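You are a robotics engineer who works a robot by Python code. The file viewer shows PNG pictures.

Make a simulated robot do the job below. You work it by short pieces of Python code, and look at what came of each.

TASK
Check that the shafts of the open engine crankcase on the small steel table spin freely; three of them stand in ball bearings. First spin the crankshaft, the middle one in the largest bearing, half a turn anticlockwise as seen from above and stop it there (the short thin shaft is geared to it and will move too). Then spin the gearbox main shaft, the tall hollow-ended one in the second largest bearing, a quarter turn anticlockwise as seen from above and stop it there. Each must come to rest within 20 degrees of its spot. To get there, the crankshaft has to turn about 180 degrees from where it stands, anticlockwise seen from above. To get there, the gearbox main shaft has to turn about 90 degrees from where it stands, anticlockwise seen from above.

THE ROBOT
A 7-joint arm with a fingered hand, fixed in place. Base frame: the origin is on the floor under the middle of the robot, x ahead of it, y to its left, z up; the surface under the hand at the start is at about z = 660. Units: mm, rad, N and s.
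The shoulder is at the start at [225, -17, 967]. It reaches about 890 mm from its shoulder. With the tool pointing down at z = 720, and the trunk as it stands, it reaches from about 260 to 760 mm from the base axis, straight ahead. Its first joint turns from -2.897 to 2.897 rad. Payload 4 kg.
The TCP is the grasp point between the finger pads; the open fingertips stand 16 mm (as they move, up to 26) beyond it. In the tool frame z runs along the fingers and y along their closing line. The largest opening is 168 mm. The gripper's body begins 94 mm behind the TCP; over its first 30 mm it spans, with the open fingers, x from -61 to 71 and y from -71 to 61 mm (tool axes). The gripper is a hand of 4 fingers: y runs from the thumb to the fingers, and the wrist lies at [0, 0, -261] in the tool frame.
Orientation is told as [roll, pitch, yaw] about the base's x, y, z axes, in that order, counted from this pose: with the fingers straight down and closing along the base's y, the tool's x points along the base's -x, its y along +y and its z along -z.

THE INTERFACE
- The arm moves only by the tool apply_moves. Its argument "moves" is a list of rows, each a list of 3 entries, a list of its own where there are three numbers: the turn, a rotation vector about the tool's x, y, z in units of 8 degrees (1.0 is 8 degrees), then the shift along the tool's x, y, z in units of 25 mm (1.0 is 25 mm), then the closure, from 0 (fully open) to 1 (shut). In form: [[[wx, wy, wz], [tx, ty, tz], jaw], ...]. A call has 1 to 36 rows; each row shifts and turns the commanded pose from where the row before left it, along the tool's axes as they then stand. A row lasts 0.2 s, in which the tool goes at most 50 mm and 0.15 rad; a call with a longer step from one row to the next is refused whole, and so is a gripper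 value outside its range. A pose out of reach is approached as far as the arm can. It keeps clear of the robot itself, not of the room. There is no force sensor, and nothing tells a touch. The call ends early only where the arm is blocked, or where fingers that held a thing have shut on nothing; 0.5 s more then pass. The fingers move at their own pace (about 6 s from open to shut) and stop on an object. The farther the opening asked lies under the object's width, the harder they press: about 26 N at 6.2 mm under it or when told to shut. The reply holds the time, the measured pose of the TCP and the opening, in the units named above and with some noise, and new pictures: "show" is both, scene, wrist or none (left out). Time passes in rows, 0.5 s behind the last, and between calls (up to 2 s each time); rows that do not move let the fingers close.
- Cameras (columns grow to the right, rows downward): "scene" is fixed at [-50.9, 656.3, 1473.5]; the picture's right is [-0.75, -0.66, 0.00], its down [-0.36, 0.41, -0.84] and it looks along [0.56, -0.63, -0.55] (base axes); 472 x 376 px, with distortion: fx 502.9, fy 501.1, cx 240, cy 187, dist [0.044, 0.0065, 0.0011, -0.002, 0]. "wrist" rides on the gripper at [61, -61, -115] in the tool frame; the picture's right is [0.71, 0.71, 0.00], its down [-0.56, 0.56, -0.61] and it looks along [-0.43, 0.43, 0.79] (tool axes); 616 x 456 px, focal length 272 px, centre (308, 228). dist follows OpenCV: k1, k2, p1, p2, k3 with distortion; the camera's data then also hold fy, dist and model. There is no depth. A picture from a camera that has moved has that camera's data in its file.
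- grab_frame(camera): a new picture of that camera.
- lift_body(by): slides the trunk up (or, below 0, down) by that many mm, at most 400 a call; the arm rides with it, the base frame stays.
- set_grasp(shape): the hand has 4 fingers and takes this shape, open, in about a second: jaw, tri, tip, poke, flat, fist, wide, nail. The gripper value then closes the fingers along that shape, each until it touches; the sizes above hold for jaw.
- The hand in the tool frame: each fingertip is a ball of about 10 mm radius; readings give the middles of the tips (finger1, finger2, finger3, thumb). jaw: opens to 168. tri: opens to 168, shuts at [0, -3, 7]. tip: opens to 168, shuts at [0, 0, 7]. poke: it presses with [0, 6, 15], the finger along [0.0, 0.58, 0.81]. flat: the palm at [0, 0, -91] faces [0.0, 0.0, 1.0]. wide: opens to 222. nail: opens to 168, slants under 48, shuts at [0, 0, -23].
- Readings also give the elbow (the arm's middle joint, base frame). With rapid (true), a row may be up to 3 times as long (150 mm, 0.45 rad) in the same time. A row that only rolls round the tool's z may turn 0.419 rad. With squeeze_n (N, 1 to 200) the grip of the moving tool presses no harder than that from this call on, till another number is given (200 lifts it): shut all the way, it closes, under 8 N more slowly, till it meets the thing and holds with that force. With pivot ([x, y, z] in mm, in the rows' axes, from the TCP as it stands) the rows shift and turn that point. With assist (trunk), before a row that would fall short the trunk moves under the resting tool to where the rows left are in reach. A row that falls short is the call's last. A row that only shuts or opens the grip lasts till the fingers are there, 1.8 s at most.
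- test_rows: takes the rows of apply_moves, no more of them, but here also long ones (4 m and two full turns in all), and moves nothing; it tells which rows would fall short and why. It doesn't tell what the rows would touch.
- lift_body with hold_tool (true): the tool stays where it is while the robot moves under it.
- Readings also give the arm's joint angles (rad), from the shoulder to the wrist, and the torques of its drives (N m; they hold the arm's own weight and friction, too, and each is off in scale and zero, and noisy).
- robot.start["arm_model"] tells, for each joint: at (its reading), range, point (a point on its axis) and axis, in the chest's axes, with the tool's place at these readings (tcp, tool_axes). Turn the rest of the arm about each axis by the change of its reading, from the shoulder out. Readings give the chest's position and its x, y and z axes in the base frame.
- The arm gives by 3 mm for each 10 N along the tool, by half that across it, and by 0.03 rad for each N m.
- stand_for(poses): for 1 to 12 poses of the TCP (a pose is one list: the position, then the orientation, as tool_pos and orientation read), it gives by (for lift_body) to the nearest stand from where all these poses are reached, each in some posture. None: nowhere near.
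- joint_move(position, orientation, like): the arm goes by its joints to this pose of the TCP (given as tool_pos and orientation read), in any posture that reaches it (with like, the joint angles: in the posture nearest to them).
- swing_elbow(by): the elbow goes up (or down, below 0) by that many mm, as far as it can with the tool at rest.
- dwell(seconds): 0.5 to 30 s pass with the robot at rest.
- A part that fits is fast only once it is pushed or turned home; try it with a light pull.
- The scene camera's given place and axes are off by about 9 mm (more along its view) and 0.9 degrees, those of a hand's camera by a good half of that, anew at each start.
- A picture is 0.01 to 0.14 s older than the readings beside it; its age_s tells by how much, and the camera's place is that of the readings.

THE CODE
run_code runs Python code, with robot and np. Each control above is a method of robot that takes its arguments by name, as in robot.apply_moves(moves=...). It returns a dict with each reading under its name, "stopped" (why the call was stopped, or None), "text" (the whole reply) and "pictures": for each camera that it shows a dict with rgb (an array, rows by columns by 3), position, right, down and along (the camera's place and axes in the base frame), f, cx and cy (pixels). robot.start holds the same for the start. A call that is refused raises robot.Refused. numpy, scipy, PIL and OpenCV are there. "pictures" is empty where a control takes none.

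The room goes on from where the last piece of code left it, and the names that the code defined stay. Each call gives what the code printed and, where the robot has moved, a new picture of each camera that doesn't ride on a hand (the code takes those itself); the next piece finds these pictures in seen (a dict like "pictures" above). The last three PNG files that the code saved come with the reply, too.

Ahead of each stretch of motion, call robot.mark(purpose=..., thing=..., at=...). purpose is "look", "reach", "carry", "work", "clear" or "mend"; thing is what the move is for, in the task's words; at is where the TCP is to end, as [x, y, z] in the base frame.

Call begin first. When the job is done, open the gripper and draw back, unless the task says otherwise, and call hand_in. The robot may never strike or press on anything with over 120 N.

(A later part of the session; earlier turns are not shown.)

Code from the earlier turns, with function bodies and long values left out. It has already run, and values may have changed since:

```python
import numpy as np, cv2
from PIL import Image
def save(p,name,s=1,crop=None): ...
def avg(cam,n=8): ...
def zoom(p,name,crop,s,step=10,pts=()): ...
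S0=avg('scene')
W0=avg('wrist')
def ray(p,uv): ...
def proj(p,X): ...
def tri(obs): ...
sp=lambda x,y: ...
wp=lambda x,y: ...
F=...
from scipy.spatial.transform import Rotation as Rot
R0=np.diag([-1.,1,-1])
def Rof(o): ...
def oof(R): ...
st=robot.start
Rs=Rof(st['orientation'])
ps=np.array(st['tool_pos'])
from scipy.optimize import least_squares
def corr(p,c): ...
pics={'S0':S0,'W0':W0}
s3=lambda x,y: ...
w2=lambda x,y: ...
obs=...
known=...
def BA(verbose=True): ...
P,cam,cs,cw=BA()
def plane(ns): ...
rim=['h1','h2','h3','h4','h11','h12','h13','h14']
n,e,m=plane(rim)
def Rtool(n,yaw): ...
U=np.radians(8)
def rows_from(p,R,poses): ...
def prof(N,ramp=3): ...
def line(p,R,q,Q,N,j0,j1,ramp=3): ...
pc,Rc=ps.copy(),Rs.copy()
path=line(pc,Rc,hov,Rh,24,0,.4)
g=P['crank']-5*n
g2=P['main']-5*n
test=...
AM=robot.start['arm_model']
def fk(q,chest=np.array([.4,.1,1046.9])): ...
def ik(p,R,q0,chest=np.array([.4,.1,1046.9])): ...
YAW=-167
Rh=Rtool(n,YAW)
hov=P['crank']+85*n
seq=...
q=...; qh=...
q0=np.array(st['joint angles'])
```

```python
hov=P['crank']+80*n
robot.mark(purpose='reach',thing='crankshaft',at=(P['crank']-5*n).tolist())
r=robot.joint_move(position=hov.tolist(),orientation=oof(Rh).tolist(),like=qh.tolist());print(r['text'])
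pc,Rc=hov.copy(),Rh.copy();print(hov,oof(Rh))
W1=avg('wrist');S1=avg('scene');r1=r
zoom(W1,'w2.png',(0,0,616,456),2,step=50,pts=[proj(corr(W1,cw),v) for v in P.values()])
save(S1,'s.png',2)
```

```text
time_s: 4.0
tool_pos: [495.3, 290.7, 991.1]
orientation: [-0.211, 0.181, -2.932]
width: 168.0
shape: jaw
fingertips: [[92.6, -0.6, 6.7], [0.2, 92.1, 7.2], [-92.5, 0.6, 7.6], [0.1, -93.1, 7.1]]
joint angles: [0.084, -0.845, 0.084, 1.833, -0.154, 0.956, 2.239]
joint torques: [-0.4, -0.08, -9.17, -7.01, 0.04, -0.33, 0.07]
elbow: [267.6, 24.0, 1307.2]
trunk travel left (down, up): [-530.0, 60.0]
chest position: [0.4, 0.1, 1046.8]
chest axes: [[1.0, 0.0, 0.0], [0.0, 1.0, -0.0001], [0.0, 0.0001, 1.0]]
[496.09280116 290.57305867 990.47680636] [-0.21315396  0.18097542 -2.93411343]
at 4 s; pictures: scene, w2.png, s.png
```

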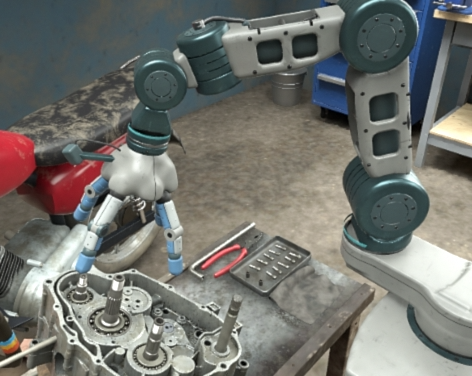

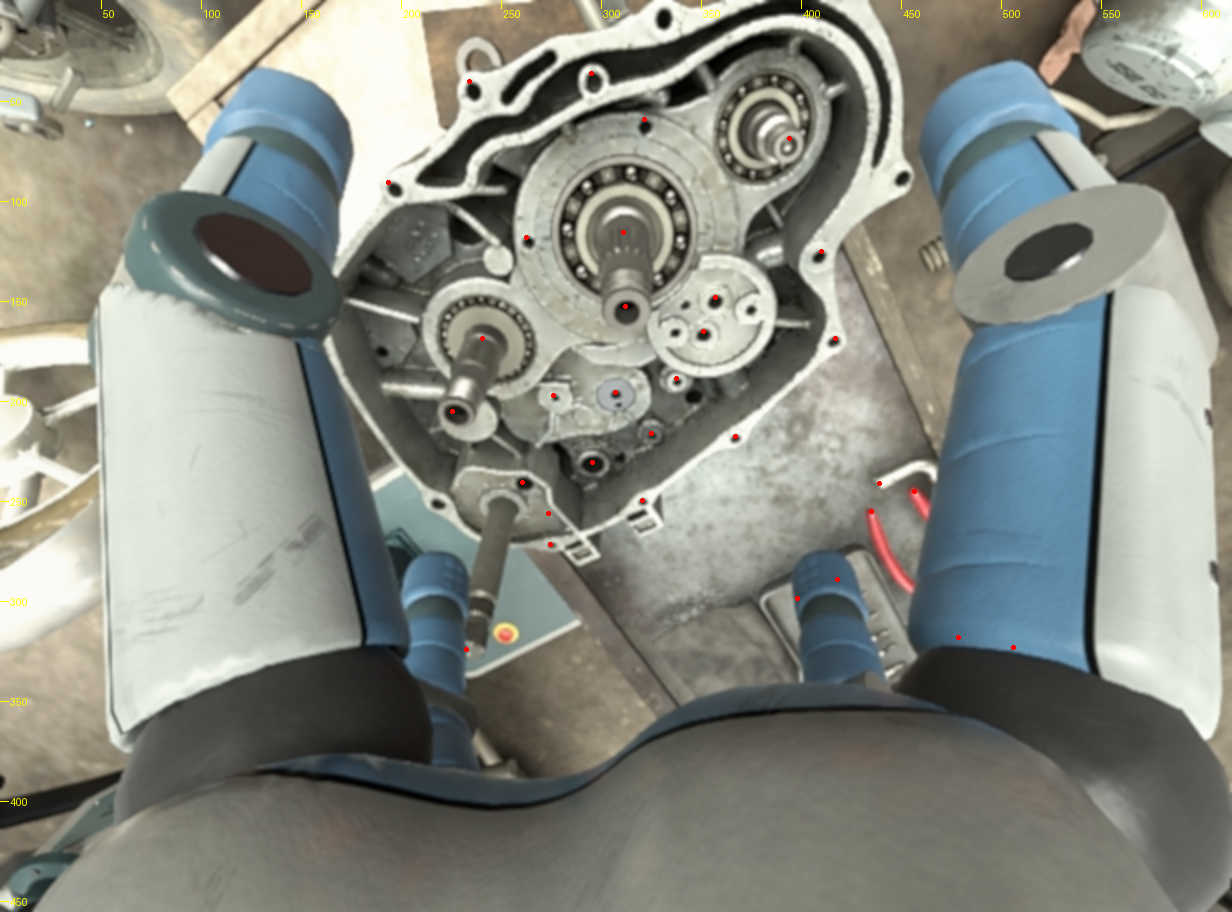

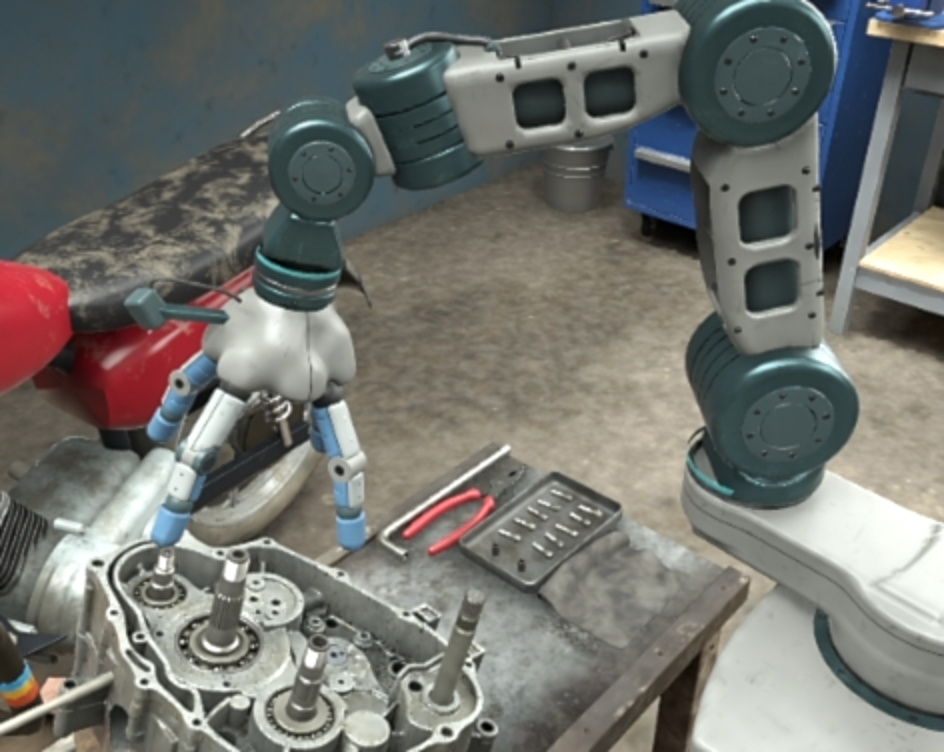

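```python
zoom(W1,'a.png',(270,30,430,200),7)
zoom(W1,'b.png',(180,130,340,340),6)
tips1=np.array(r1['fingertips'])@Rof(r1['orientation']).T+r1['tool_pos']
zoom(S1,'c.png',(60,180,200,290),8,pts=proj(corr(S1,cs),tips1))
def dark(p,uv,rad=5,w=2.5):
    G=cv2.GaussianBlur(p['rgb'].astype(np.float32).mean(2),(0,0),1.);D=cv2.GaussianBlur(G,(0,0),3.)-G
    u,v=int(round(uv[0])),int(round(uv[1]));sub=D[v-rad:v+rad+1,u-rad:u+rad+1]
    j,i=np.unravel_index(sub.argmax(),sub.shape);c=np.array([u-rad+i,v-rad+j],float)
    for _ in range(5):
        yy,xx=np.mgrid[int(c[1])-5:int(c[1])+7,int(c[0])-5:int(c[0])+7]
        ww=np.maximum(D[yy,xx],0)*np.exp(-((xx-c[0])**2+(yy-c[1])**2)/(2*w*w));c=np.array([(ww*xx).sum(),(ww*yy).sum()])/ww.sum()
    return c
for k in P:
    if k[0]=='h':u=proj(corr(W1,cw),P[k]);print(k,u.round(1),dark(W1,u).round(1),'| S0',(dark(S0,F[k][0],1)-F[k][0]).round(1),'W0',(dark(W0,F[k][1],1)-F[k][1]).round(1))
```

```text
h1 [417.4 168.9] [416.5 170.4] | S0 [-1.3 -4.9] W0 [-0.2  3.1]
h10 [357.3 148.4] [357.2 150.5] | S0 [0.3 0.2] W0 [-0.   0.1]
h11 [410.1 125.5] [409.1 128.1] | S0 [-0.2 -5.2] W0 [-6.3  1.9]
h12 [193.9  90.5] [196.9  94.2] | S0 [0.2 0. ] W0 [-2.  -4.6]
h13 [234.2  40.3] [236.3  45.2] | S0 [0.3 0.4] W0 [-2.1 -5.8]
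h14 [295.2  36. ] [296.5  40.7] | S0 [0.2 5.5] W0 [ 4.7 -0.3]
h15 [262.5 118. ] [264.  120.7] | S0 [0.6 4.7] W0 [5.3 0.3]
h16 [321.6  59.1] [322.1  63.2] | S0 [-1.2 -0.3] W0 [4.1 4.9]
h17 [295.9 230.5] [295.7 231.4] | S0 [-0.3 -0.2] W0 [0.1 0.3]
h18 [325.2 216.3] [325.6 217.4] | S0 [ 1.  -3.1] W0 [-0.3 -2.1]
h19 [337.9 189. ] [338.3 190.3] | S0 [-4.4 -4.1] W0 [-3.8  6.2]
h2 [367.4 217.7] [367.3 219. ] | S0 [-0.4 -5.6] W0 [-0.6  0.4]
h3 [320.5 249.9] [320.4 254.2] | S0 [4.1 0.6] W0 [ 0.2 -0.5]
h4 [274.6 271.7] [269.3 267. ] | S0 [ 4.9 -1.6] W0 [0.1 0.1]
h5 [273.9 256.5] [279.3 249.7] | S0 [0.1 0.2] W0 [0.  0.5]
h6 [260.6 240.7] [261.6 241.5] | S0 [0.2 0.3] W0 [0.  0.2]
h7 [276.3 197.2] [277.4 198.6] | S0 [0.9 2.9] W0 [0.5 0.5]
h8 [307.1 195.7] [307.6 197. ] | S0 [0.4 0.1] W0 [-0.1 -0.4]
h9 [351.4 165.2] [351.4 167.1] | S0 [0.2 0.2] W0 [-0.1 -0.1]
at 4 s; pictures: a.png, b.png, c.png
```

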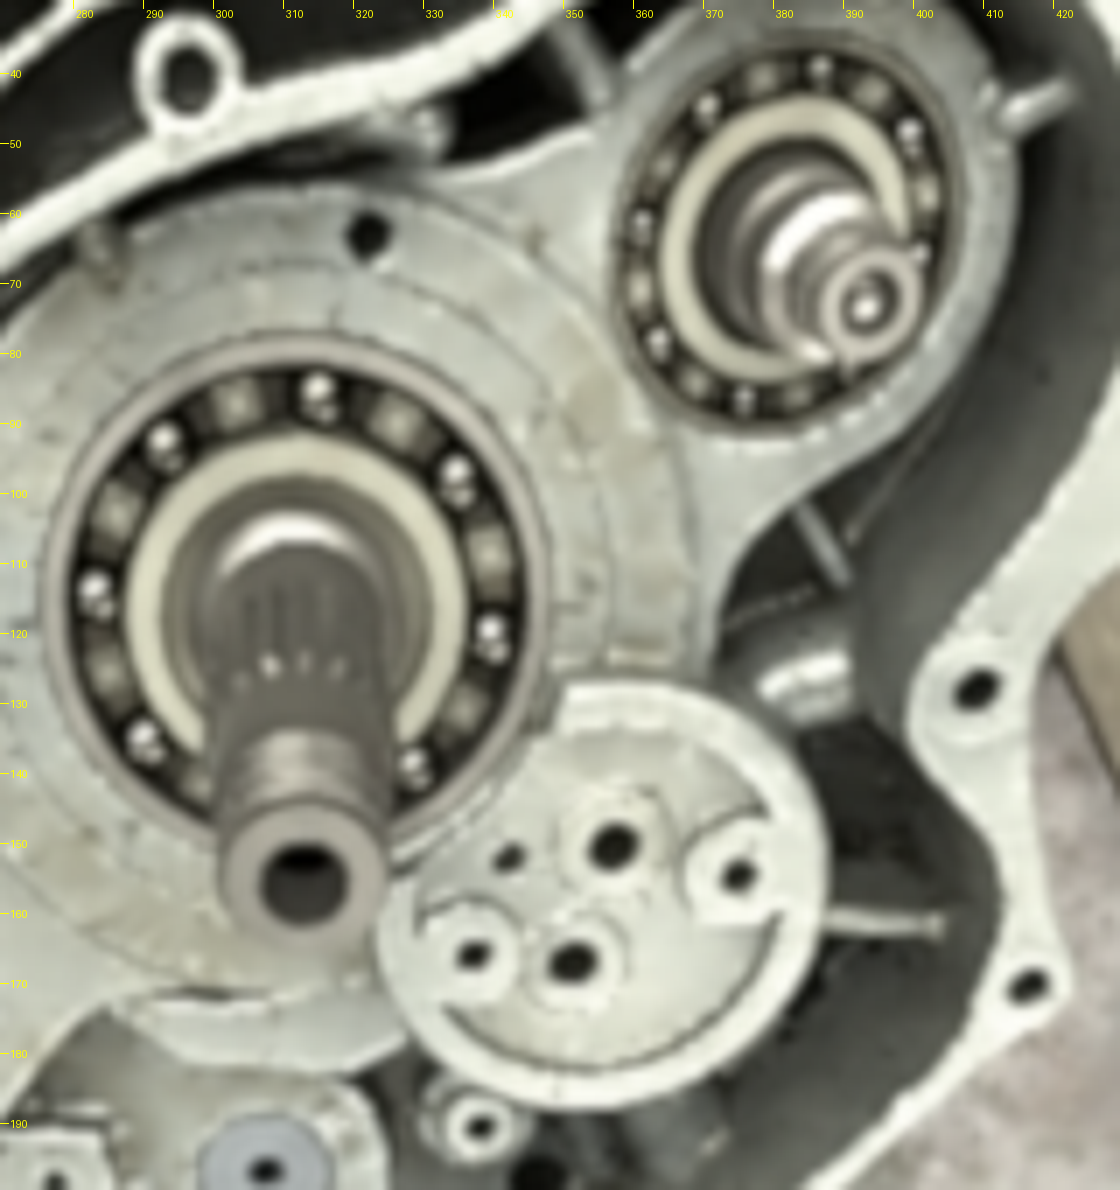

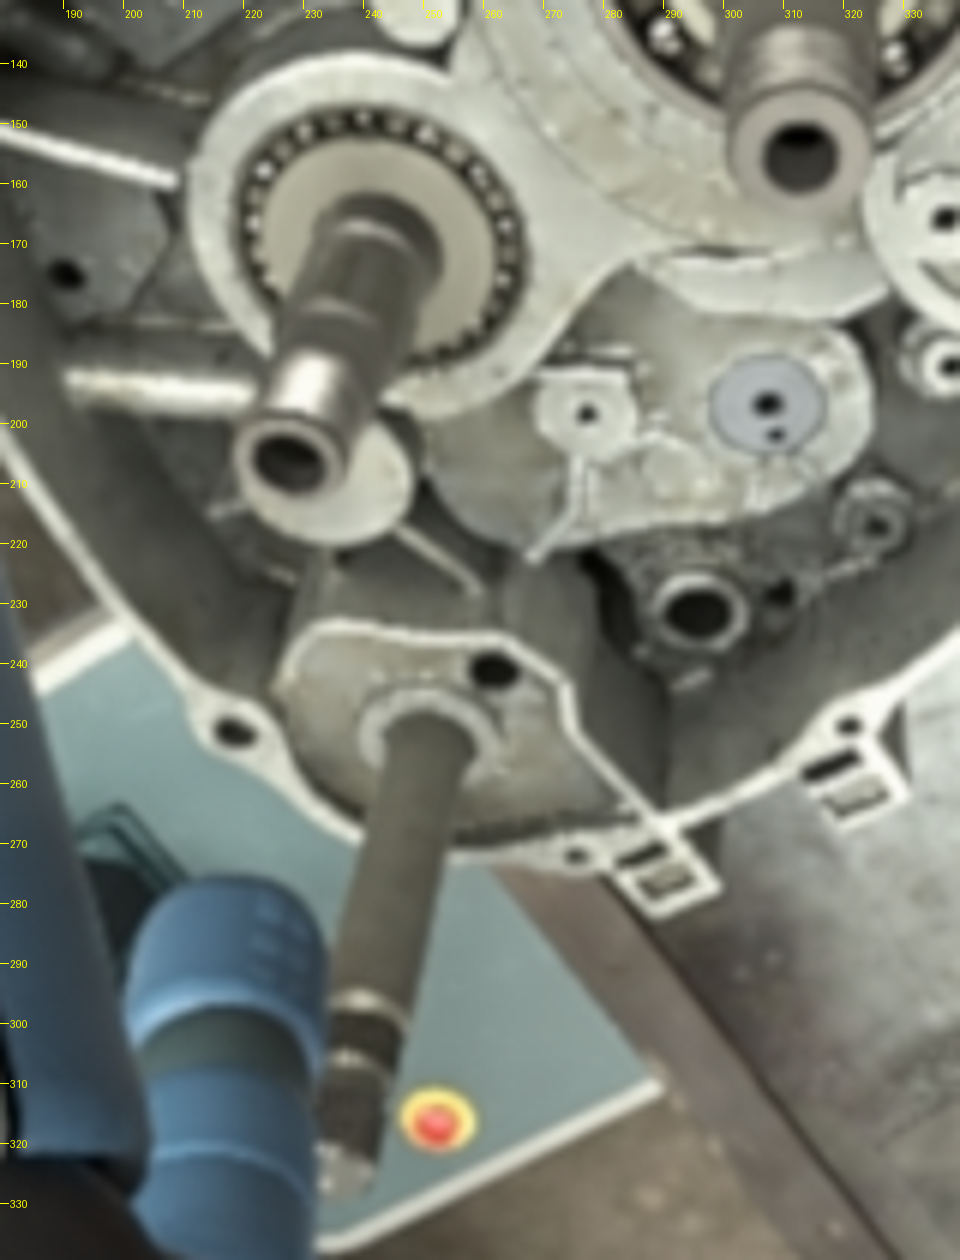

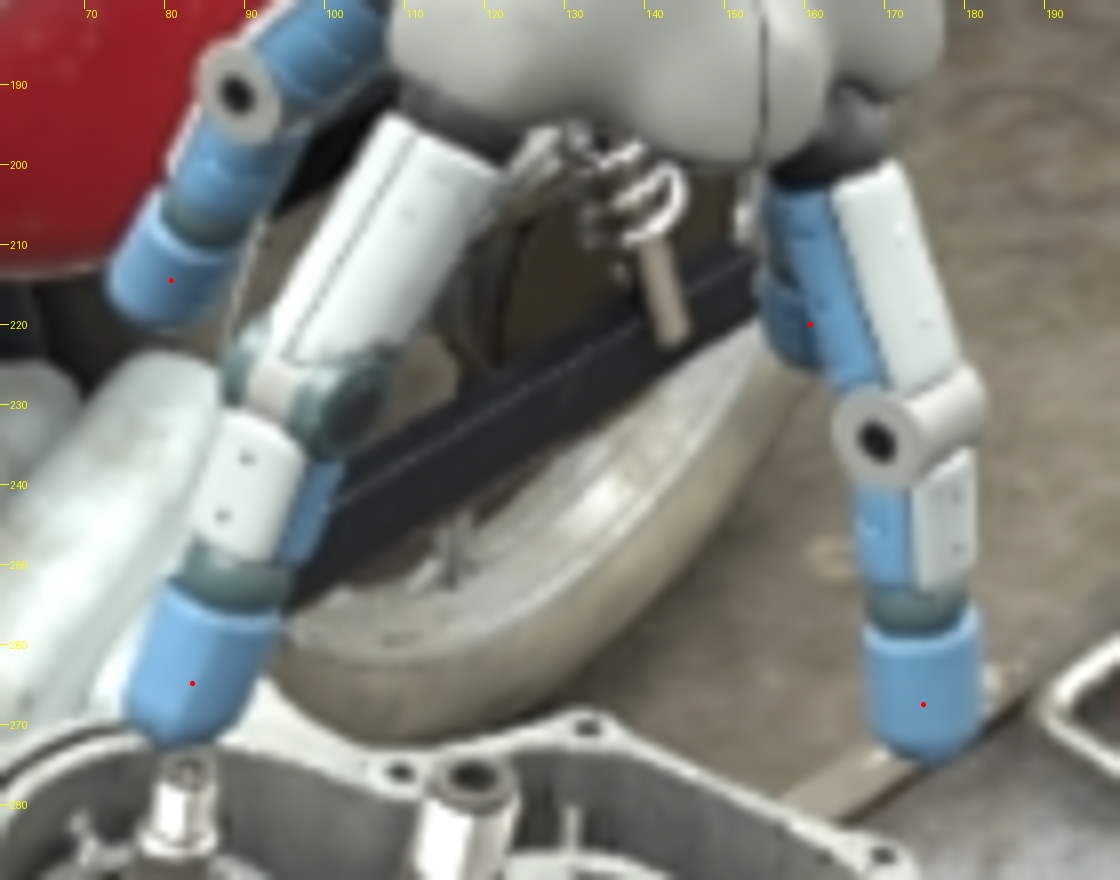

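```python
a_=lambda x,y:(270+x/7-.5,30+y/7-.5);b_=lambda x,y:(180+x/6-.5,130+y/6-.5);c_=lambda x,y:(60+x/8-.5,180+y/8-.5)
pics['W1']=W1
o1={'crank':a_(303,884),'thin':a_(868,303),'main':b_(289,464),'h1':a_(1028,986),'h10':a_(614,846),'h11':a_(977,690),'h12':(196.9,94.2),'h13':(236.3,45.2),'h14':a_(188,76),'h15':(264,120.7),'h16':a_(368,235),
'h17':b_(698,612),'h18':b_(877,526),'h19':a_(481,1127),'h2':(367.3,219),'h3':b_(849,725),'h4':b_(576,855),'h6':b_(493,670),'h7':b_(587,413),'h8':b_(768,404),'h9':a_(573,963)}
obs+=[('W1',k,v,.5) for k,v in o1.items()]+[('W1','crankbase',a_(296,603),1.5),('W1','mainbase',b_(378,247),1.5),('W1','kick',b_(342,1175),1.5)]
known+=[('S0',tips1[3],c_(183,688),1.),('S0',tips1[2],c_(925,706),1.),('S0',tips1[0],c_(160,279),1.)]
P,cam,cs,cw=BA()
n,e,m=plane(rim);print(n,e)
for k in('crank','main'):
    d=P[k]-P[k+'base'];print(d/np.linalg.norm(d),np.linalg.norm(d))
print({k:round((v-m)@n,1) for k,v in P.items() if k[0]!='h'})
for k,wpx in(('crank',171/7),('main',112/6)):
    dep=(P[k]-cam['W1']['position'])@cam['W1']['along'];print(k,'dia',wpx*dep/271.7)
print('in tool',(P['crank']-pc)@Rc,Rc.T@n)
for k,Pk,uv,s in known:print(k,(proj(cam[k],Pk)-uv).round(1))
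```

```text
cost 19.62728252852967 scene [  5.6 -11.2   9.6] [ 0.76  0.25 -0.5 ] wrist [-2.3  2.1  4.3] [ 0.02 -0.35  0.11]
crank [506.  308.7 912.5] [0.7 0.6 1.1]
main [411.3 307.3 879.4] [0.7 0.7 1.1]
thin [590.3 325.6 874.9] [0.8 0.8 1.5]
kick [343.1 202.2 894.8] [0.7 0.9 1.1]
[-0.12606598 -0.24678964  0.96083414] [ 0.1 -0.1  0.3 -0.2 -0.1 -0.   0.2 -0.1]
[-0.13276284 -0.24824966  0.95955518] 96.12602146848631
[-0.11775695 -0.24815809  0.96153568] 75.90764649184052
{'ak': np.float64(-54.0), 'ak2': np.float64(-107.5), 'crank': np.float64(74.8), 'crankbase': np.float64(-21.4), 'dw1': np.float64(-79.7), 'dw2': np.float64(-73.8), 'kick': np.float64(104.6), 'main': np.float64(55.2), 'mainbase': np.float64(-20.7), 'pl1': np.float64(-107.1), 'pl2': np.float64(-102.7), 'plh': np.float64(-57.0), 'thin': np.float64(23.8)}
crank dia 18.182462010773673
main dia 17.451073622266964
in tool [-0.83437002  1.35949286 80.62673037] [ 0.00158521  0.0040788  -0.99999043]
S0 [-0.9 -0.2]
S0 [ 0.4 -0.2]
W0 [-1.8  0.5]
W0 [2.2 0.8]
W0 [-5.2  3.9]
W0 [2.5 4.5]
S0 [ 0.3 -0.4]
S0 [-1.  -0.1]
S0 [ 0.6 -0.1]
at 4 s; pictures: none, as the robot has not moved
```

```python
def go(poses,**kw):
    global pc,Rc,last
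    last=robot.apply_moves(moves=rows_from(pc,Rc,poses),**kw);pc,Rc=poses[-1][0].copy(),poses[-1][1].copy()
    print(last['text']);print('stopped',last['stopped'])
    print('err in tool',((np.array(last['tool_pos'])-pc)@Rc).round(1),np.degrees(Rot.from_matrix(Rc.T@Rof(last['orientation'])).as_rotvec()).round(2))
    return last
g=P['crank']-1.5*n;g2=P['main']-1.5*n;Rg=Rtool(n,YAW)
path=line(pc,Rc,g,Rg,22,.1,.8,ramp=4)
t=path+[(g,Rtool(n,YAW+a),.8) for a in(45,90,135,180)]+[(g+35*n,Rtool(n,YAW+180),.7),(g2+50*n,Rtool(n,YAW+180),.7),(g2,Rtool(n,YAW+180),.7),(g2,Rtool(n,YAW+225),.7),(g2,Rtool(n,YAW+280),.7)]
tr=robot.test_rows(moves=rows_from(pc,Rc,t))['text'];print(tr)
if 'would fall short' not in tr:
    robot.mark(purpose='reach',thing='crankshaft',at=g.tolist())
    r2=go(path)
    W2=avg('wrist');S2=avg('scene')
    zoom(W2,'w2.png',(0,0,616,456),2,step=50,pts=[proj(corr(W2,cw),v) for v in P.values()])
    zoom(S2,'s2.png',(40,190,240,376),6)
```

```text
every row is in reach
fingertips at the last pose, as now bent (base frame): [[451.0, 226.0, 855.0], [329.0, 276.0, 851.0], [376.0, 393.0, 888.0], [498.0, 343.0, 891.0]]
time_s: 10.0
tool_pos: [506.7, 309.4, 910.2]
orientation: [-0.211, 0.181, -2.932]
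width: 31.9
shape: jaw
fingertips: [[25.2, 0.1, 6.8], [0.8, 25.2, 6.6], [-24.2, 0.4, 6.4], [0.2, -25.9, 7.6]]
joint angles: [0.061, -0.838, 0.25, 1.916, -0.11, 0.709, 2.201]
joint torques: [-0.41, -0.43, -10.39, -6.11, -0.13, -0.49, 0.02]
elbow: [296.2, 61.3, 1288.5]
joints allow a turn about the tool's z of: [0.873, -5.236]
trunk travel left (down, up): [-530.0, 60.0]
chest position: [0.4, 0.1, 1046.8]
chest axes: [[1.0, 0.0, 0.0], [0.0, 1.0, -0.0001], [0.0, 0.0001, 1.0]]
stopped None
err in tool [0.4 0.  1. ] [-0.34  0.07 -0.15]
at 10 s; pictures: scene, w2.png, s2.png
```

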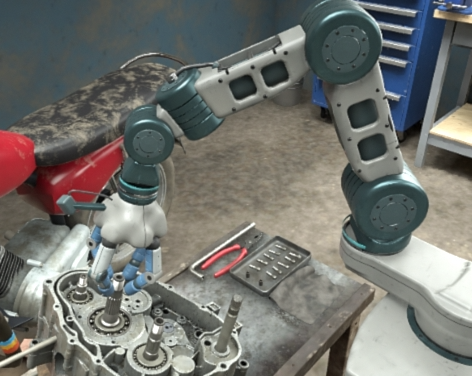

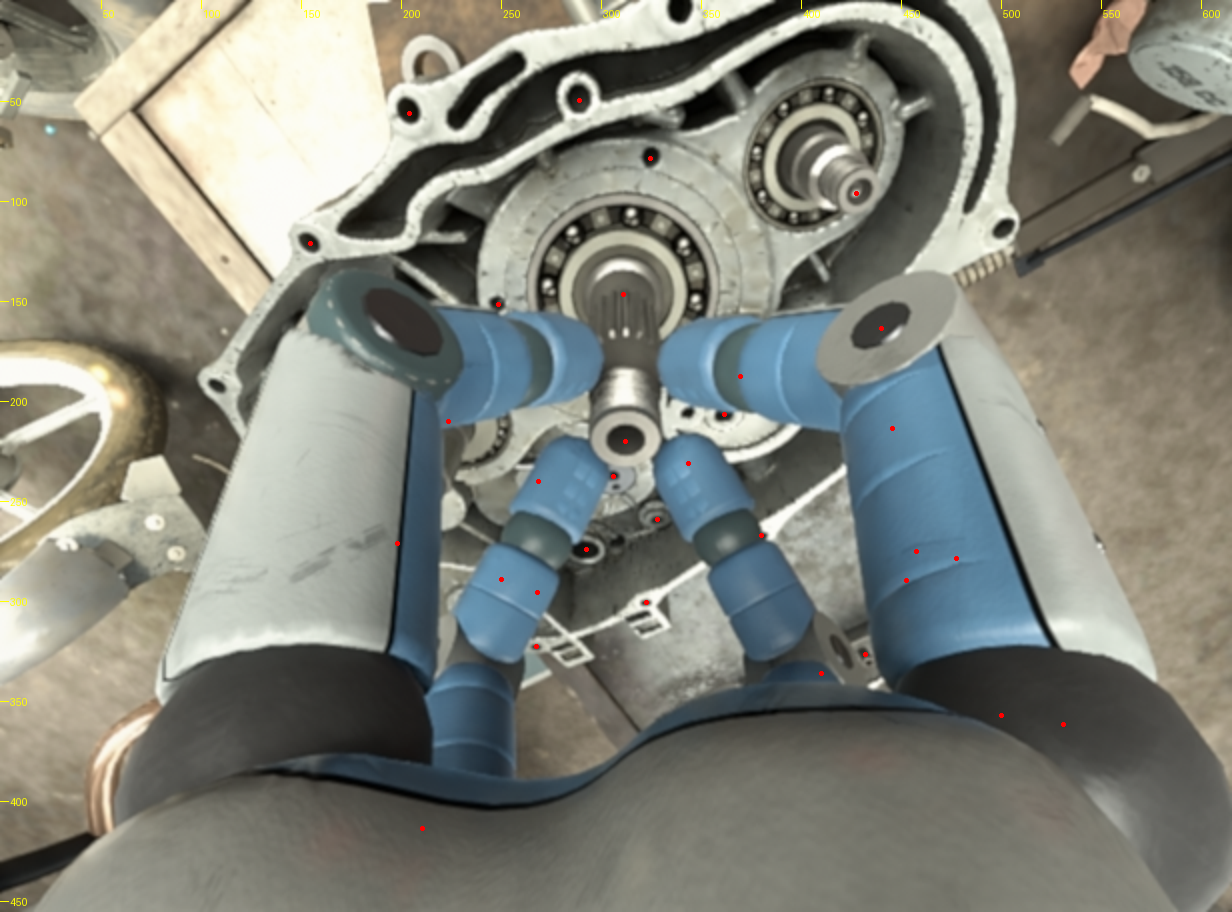

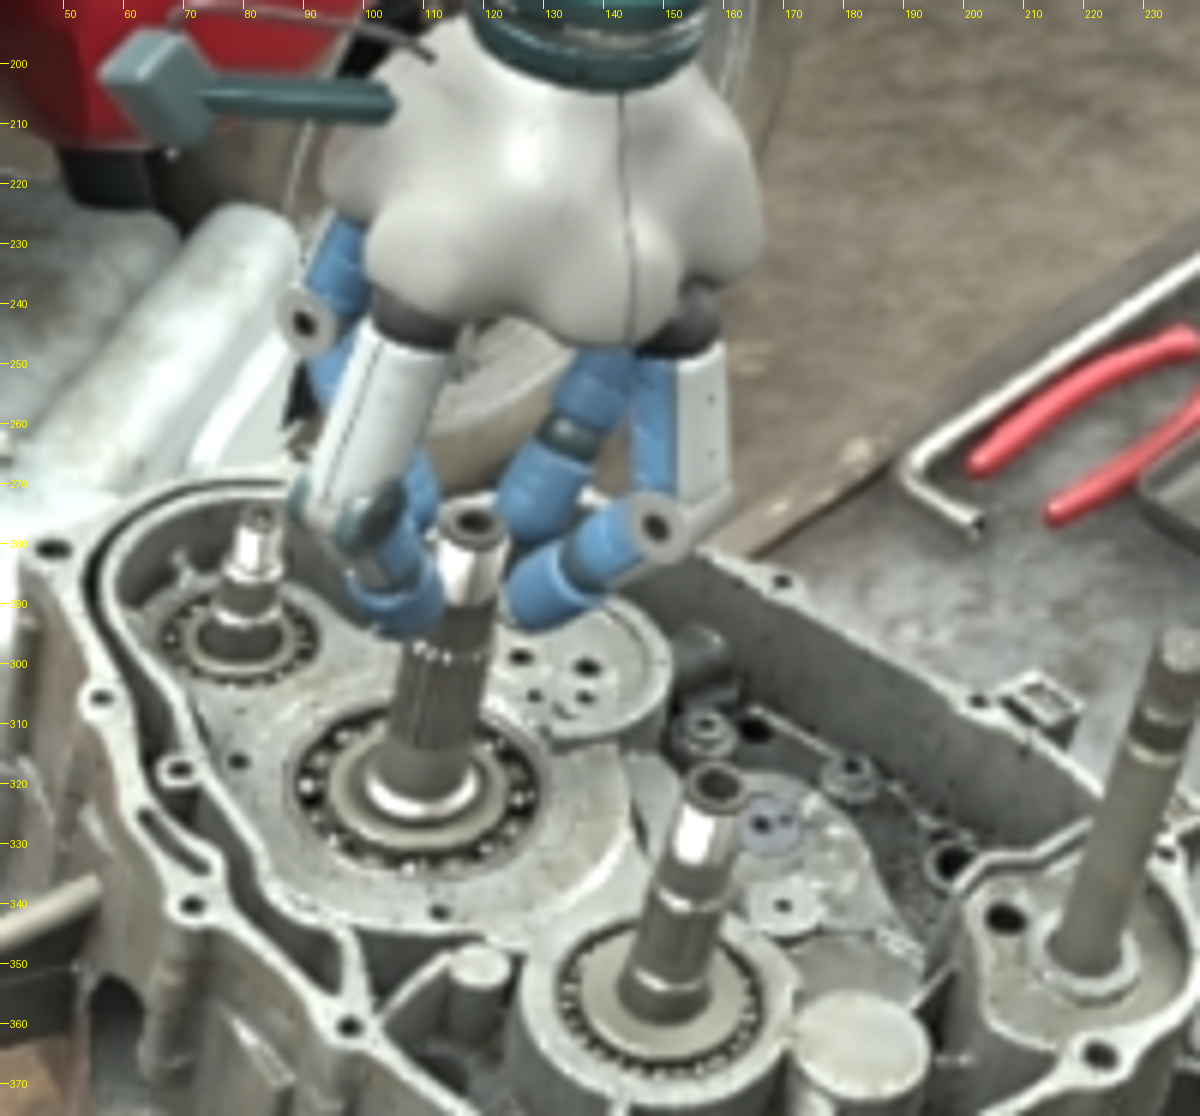

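```python
pics['W2']=W2
for k in('h12','h13','h14','h16','h17','crank'):
    u=proj(corr(W2,cw),P[k]);d=dark(W2,u,2,3.) if k!='crank' else np.array(w2(625,438.5));print(k,u.round(1),d.round(1));obs.append(('W2',k,d,.6))
P,cam,cs,cw=BA();n,e,m=plane(rim);print(n)
def toolof(Wp):
    B=np.array([Wp['right'],Wp['down'],Wp['along']]).T;B0=Rs.T@np.array([W0['right'],W0['down'],W0['along']]).T
    R=B@B0.T;return Wp['position']-R@(Rs.T@(W0['position']-ps)),R
pm,Rm=toolof(W2);print(pm,'in measured tool',(P['crank']-pm)@Rm,'cmd',(P['crank']-pc)@Rc)
t2=np.array(r2['fingertips'])@Rm.T+pm
zoom(W2,'a.png',(250,90,380,270),7,pts=list(proj(cam['W2'],t2))+[proj(cam['W2'],pm+Rm@[0,0,-2.5])])
zoom(W2,'b.png',(360,25,460,125),9)
zoom(S2,'c.png',(85,255,160,330),12,pts=list(proj(cam['S0'],t2))+[proj(cam['S0'],pm+Rm@[0,0,-2.5])])
```

```text
h12 [154.9 121.3] [154.5 120.7]
h13 [204.5  56.1] [204.6  55.9]
h14 [289.   49.6] [288.5  50.4]
h16 [325.   78.9] [324.9  78. ]
h17 [292.8 274.5] [291.7 274.2]
crank [312.1 220. ] [312.  218.8]
cost 22.107376523228027 scene [  5.6 -11.4   8.7] [ 0.74  0.26 -0.5 ] wrist [-2.4  2.3  4.1] [ 0.05 -0.34  0.12]
crank [506.  308.9 912.1] [0.7 0.6 1. ]
main [411.1 307.5 879.3] [0.7 0.7 1.1]
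thin [590.4 325.7 874.6] [0.8 0.7 1.4]
kick [342.9 202.3 894.7] [0.7 0.9 1.1]
[-0.12582069 -0.24700735  0.96081035]
[506.509132   307.04889087 909.74787686] in measured tool [ 0.33050427 -2.37803034 -1.87112724] cmd [ 0.00577759 -0.07871827 -1.03785308]
at 10 s; pictures: a.png, b.png, c.png
```

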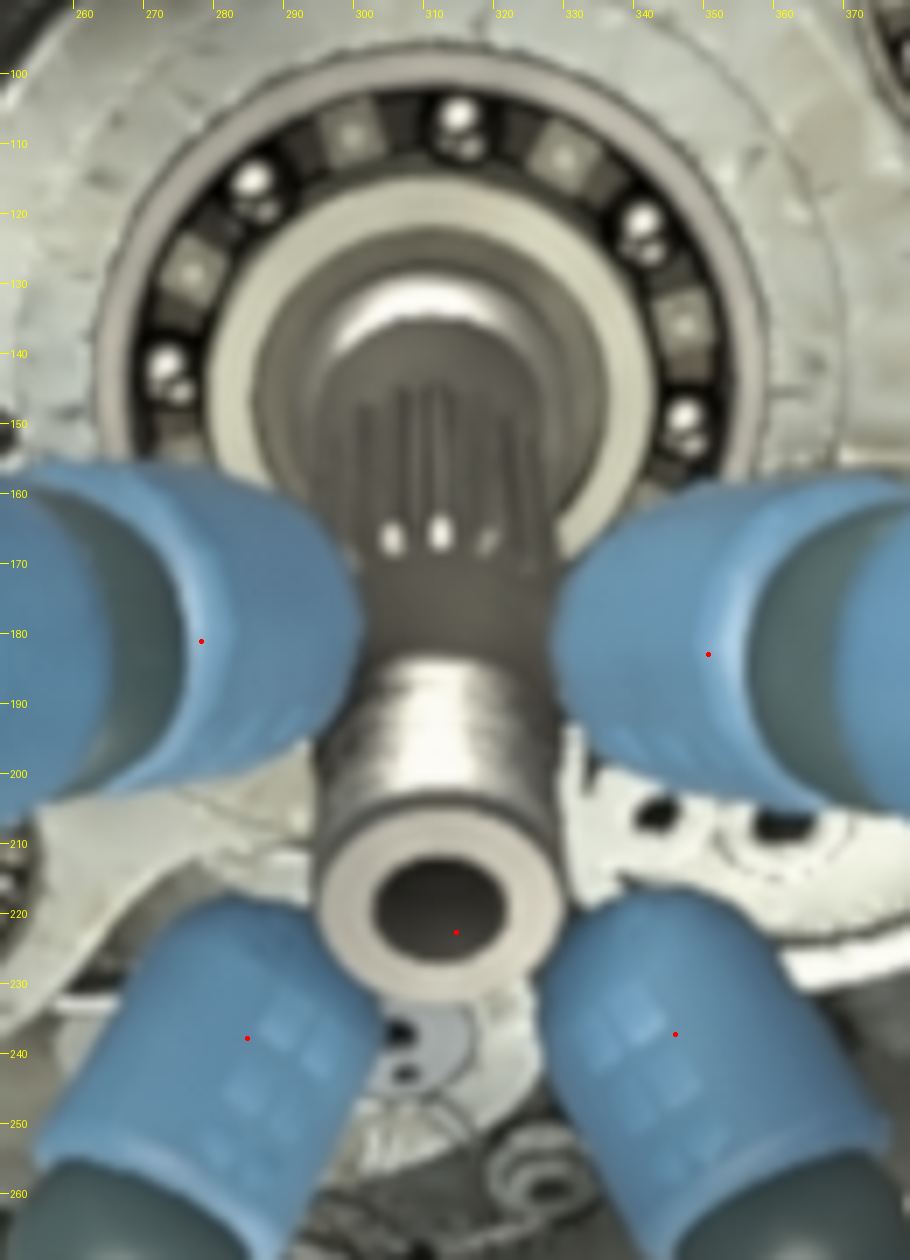

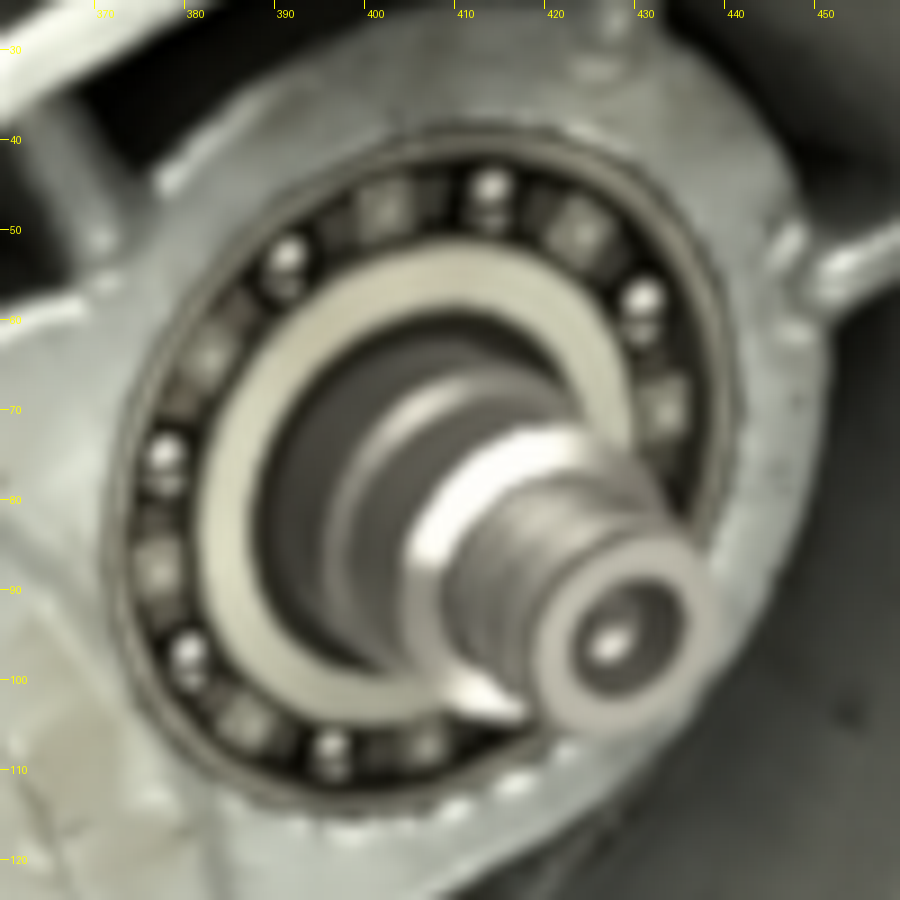

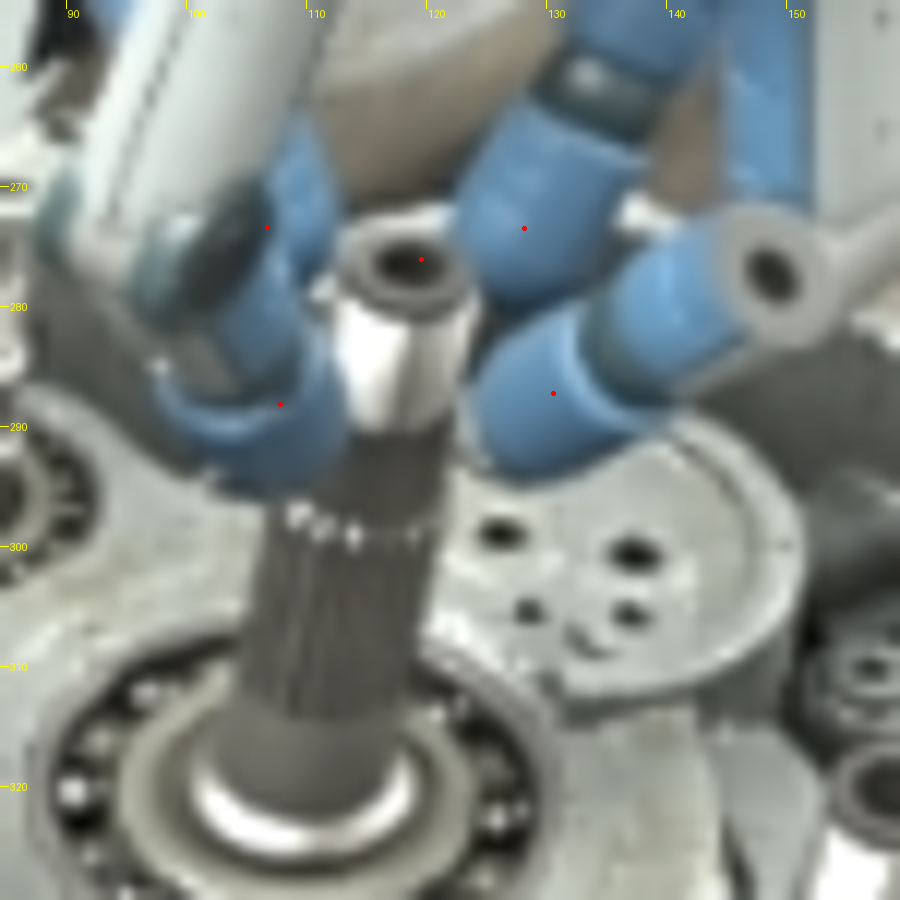

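```python
g=pc+Rc@np.array([0,-1.2,2.])
robot.mark(purpose='reach',thing='crankshaft',at=g.tolist())
r3=go([(g,Rc,.84),(g,Rc,1.)],squeeze_n=20)
W3=avg('wrist');S3=avg('scene');print(toolof(W3)[0],pc)
zoom(W3,'a.png',(250,90,380,270),6)
zoom(S3,'c.png',(40,230,240,376),6)
```

```text
time_s: 11.6
tool_pos: [507.0, 311.9, 907.8]
orientation: [-0.212, 0.177, -2.93]
width: 15.3
shape: jaw
fingertips: [[15.9, -0.5, 6.6], [0.2, 17.3, 6.1], [-18.1, 0.1, 6.6], [0.3, -15.8, 6.3]]
joint angles: [0.056, -0.838, 0.255, 1.915, -0.108, 0.705, 2.206]
joint torques: [0.22, 0.05, -10.76, -5.89, 0.03, -0.11, 0.0]
elbow: [297.8, 63.7, 1291.7]
joints allow a turn about the tool's z of: [0.873, -5.236]
trunk travel left (down, up): [-530.0, 60.0]
chest position: [0.5, 0.2, 1046.8]
chest axes: [[1.0, 0.0001, -0.0001], [-0.0001, 1.0, -0.0002], [0.0001, 0.0002, 1.0]]
stopped None
err in tool [ 0.8 -0.6  2. ] [-0.26 -0.18 -0.21]
[506.45338379 310.95078468 907.99183843] [506.13482527 310.72738029 909.42025622]
at 12 s; pictures: scene, a.png, c.png
```

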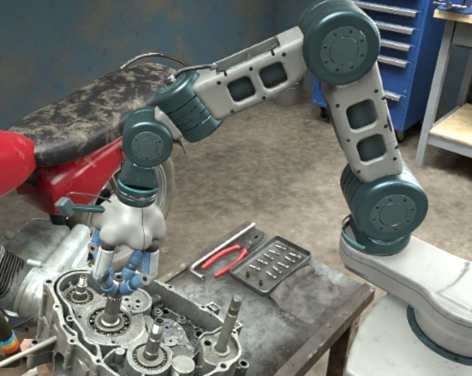

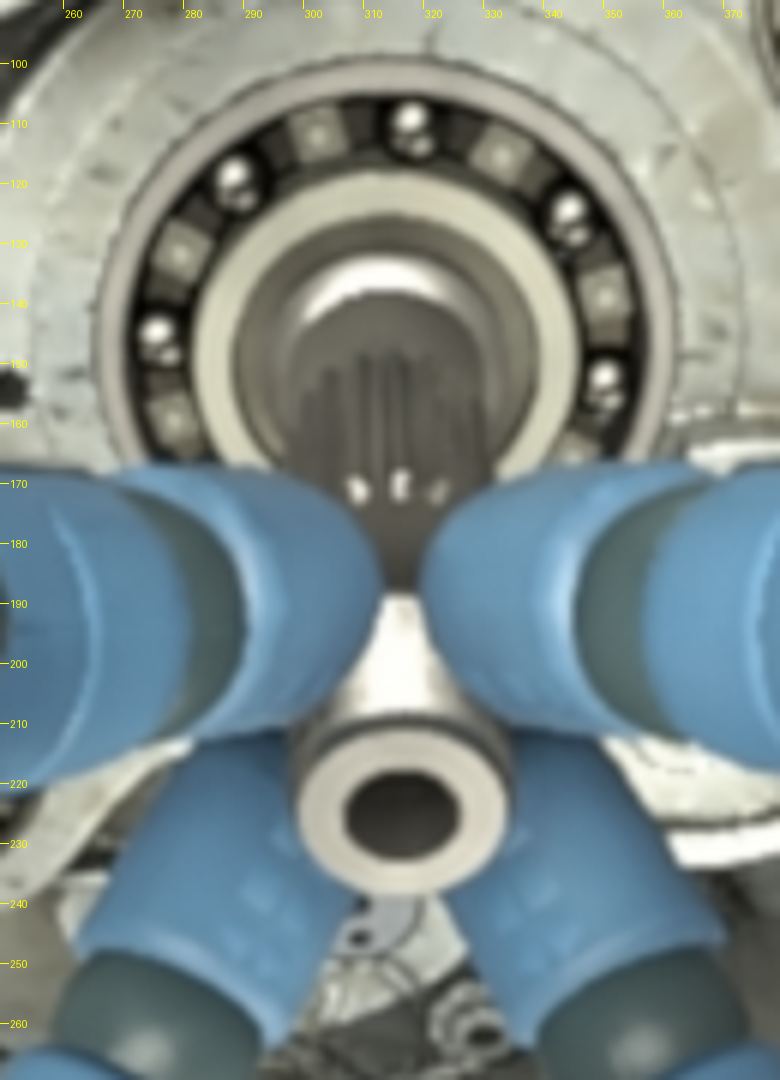

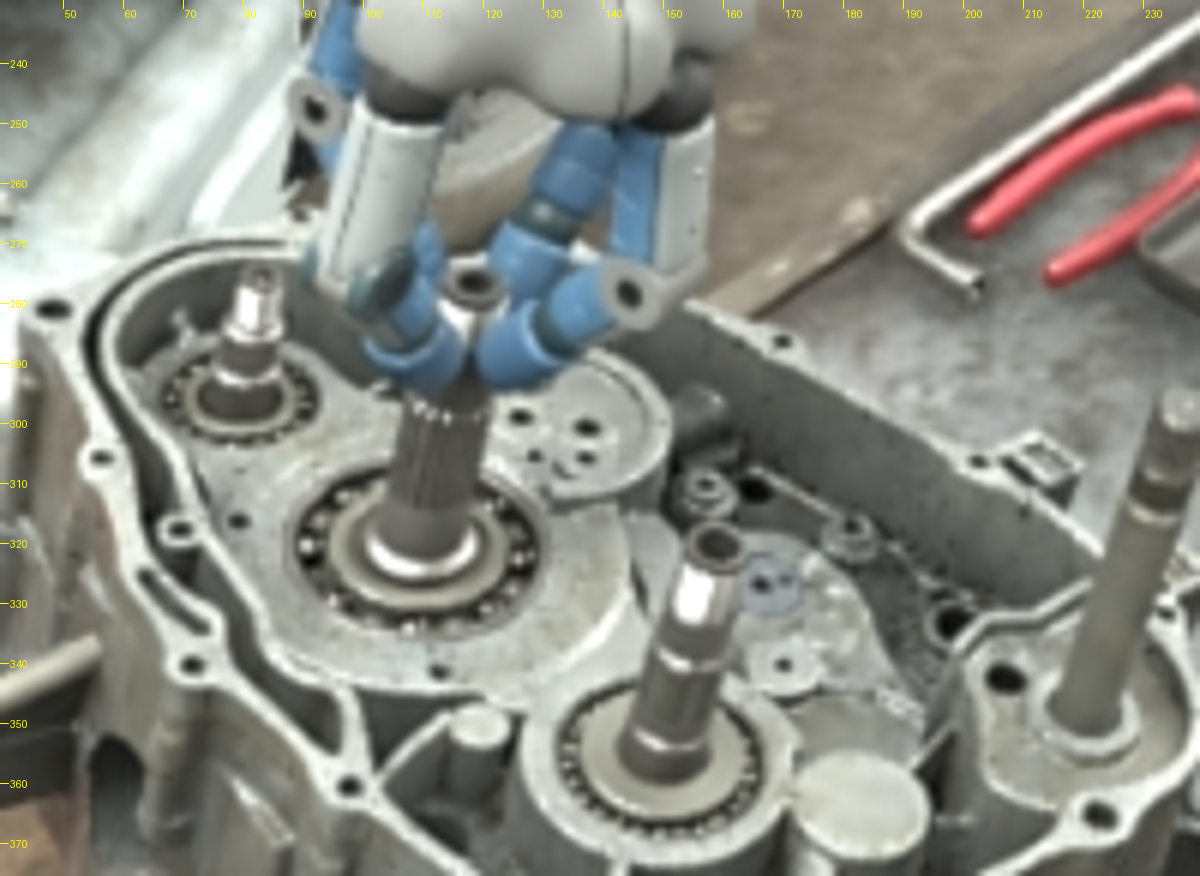

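```python
def turn(c,deg,N,ramp=2,j=1.):
    out=[]
    for s in prof(N,ramp):
        Q=Rot.from_rotvec(n*np.radians(deg*s)).as_matrix();out.append((c+Q@(pc-c),Q@Rc,j))
    return out
cc=pc+Rc@np.array([-.6,.8,0])
robot.mark(purpose='work',thing='crankshaft',at=pc.tolist())
r4=go(turn(cc,35,5,1))
W4=avg('wrist');S4=avg('scene')
def side(ps_,crop,s,name):
    ims=[Image.fromarray(p['rgb']).crop(crop) for p in ps_];ims=[np.array(i.resize((i.width*s,i.height*s),Image.BICUBIC)) for i in ims];Image.fromarray(np.hstack(ims)).save(name)
side([W3,W4],(255,90,375,250),6,'a.png');side([S3,S4],(55,255,175,376),6,'c.png');save(W4,'w.png',2)
```

```text
time_s: 13.2
tool_pos: [506.7, 311.9, 907.7]
orientation: [-0.071, 0.274, -2.312]
width: 15.2
shape: jaw
fingertips: [[15.9, -0.5, 6.6], [0.2, 17.3, 6.1], [-15.7, -0.3, 6.3], [0.3, -15.8, 6.3]]
joint angles: [0.14, -0.948, 0.286, 1.871, -0.101, 0.71, 1.614]
joint torques: [0.17, 0.08, -11.33, -5.85, -0.32, 0.18, -0.07]
elbow: [297.0, 56.3, 1287.9]
joints allow a turn about the tool's z of: [1.396, -4.538]
trunk travel left (down, up): [-530.0, 60.0]
chest position: [0.8, 0.4, 1046.9]
chest axes: [[1.0, -0.0001, -0.0004], [0.0001, 1.0, -0.0005], [0.0004, 0.0005, 1.0]]
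stopped None
err in tool [1.1 0.3 2. ] [-0.16  0.15 -0.12]
at 13 s; pictures: scene, a.png, c.png, w.png
```

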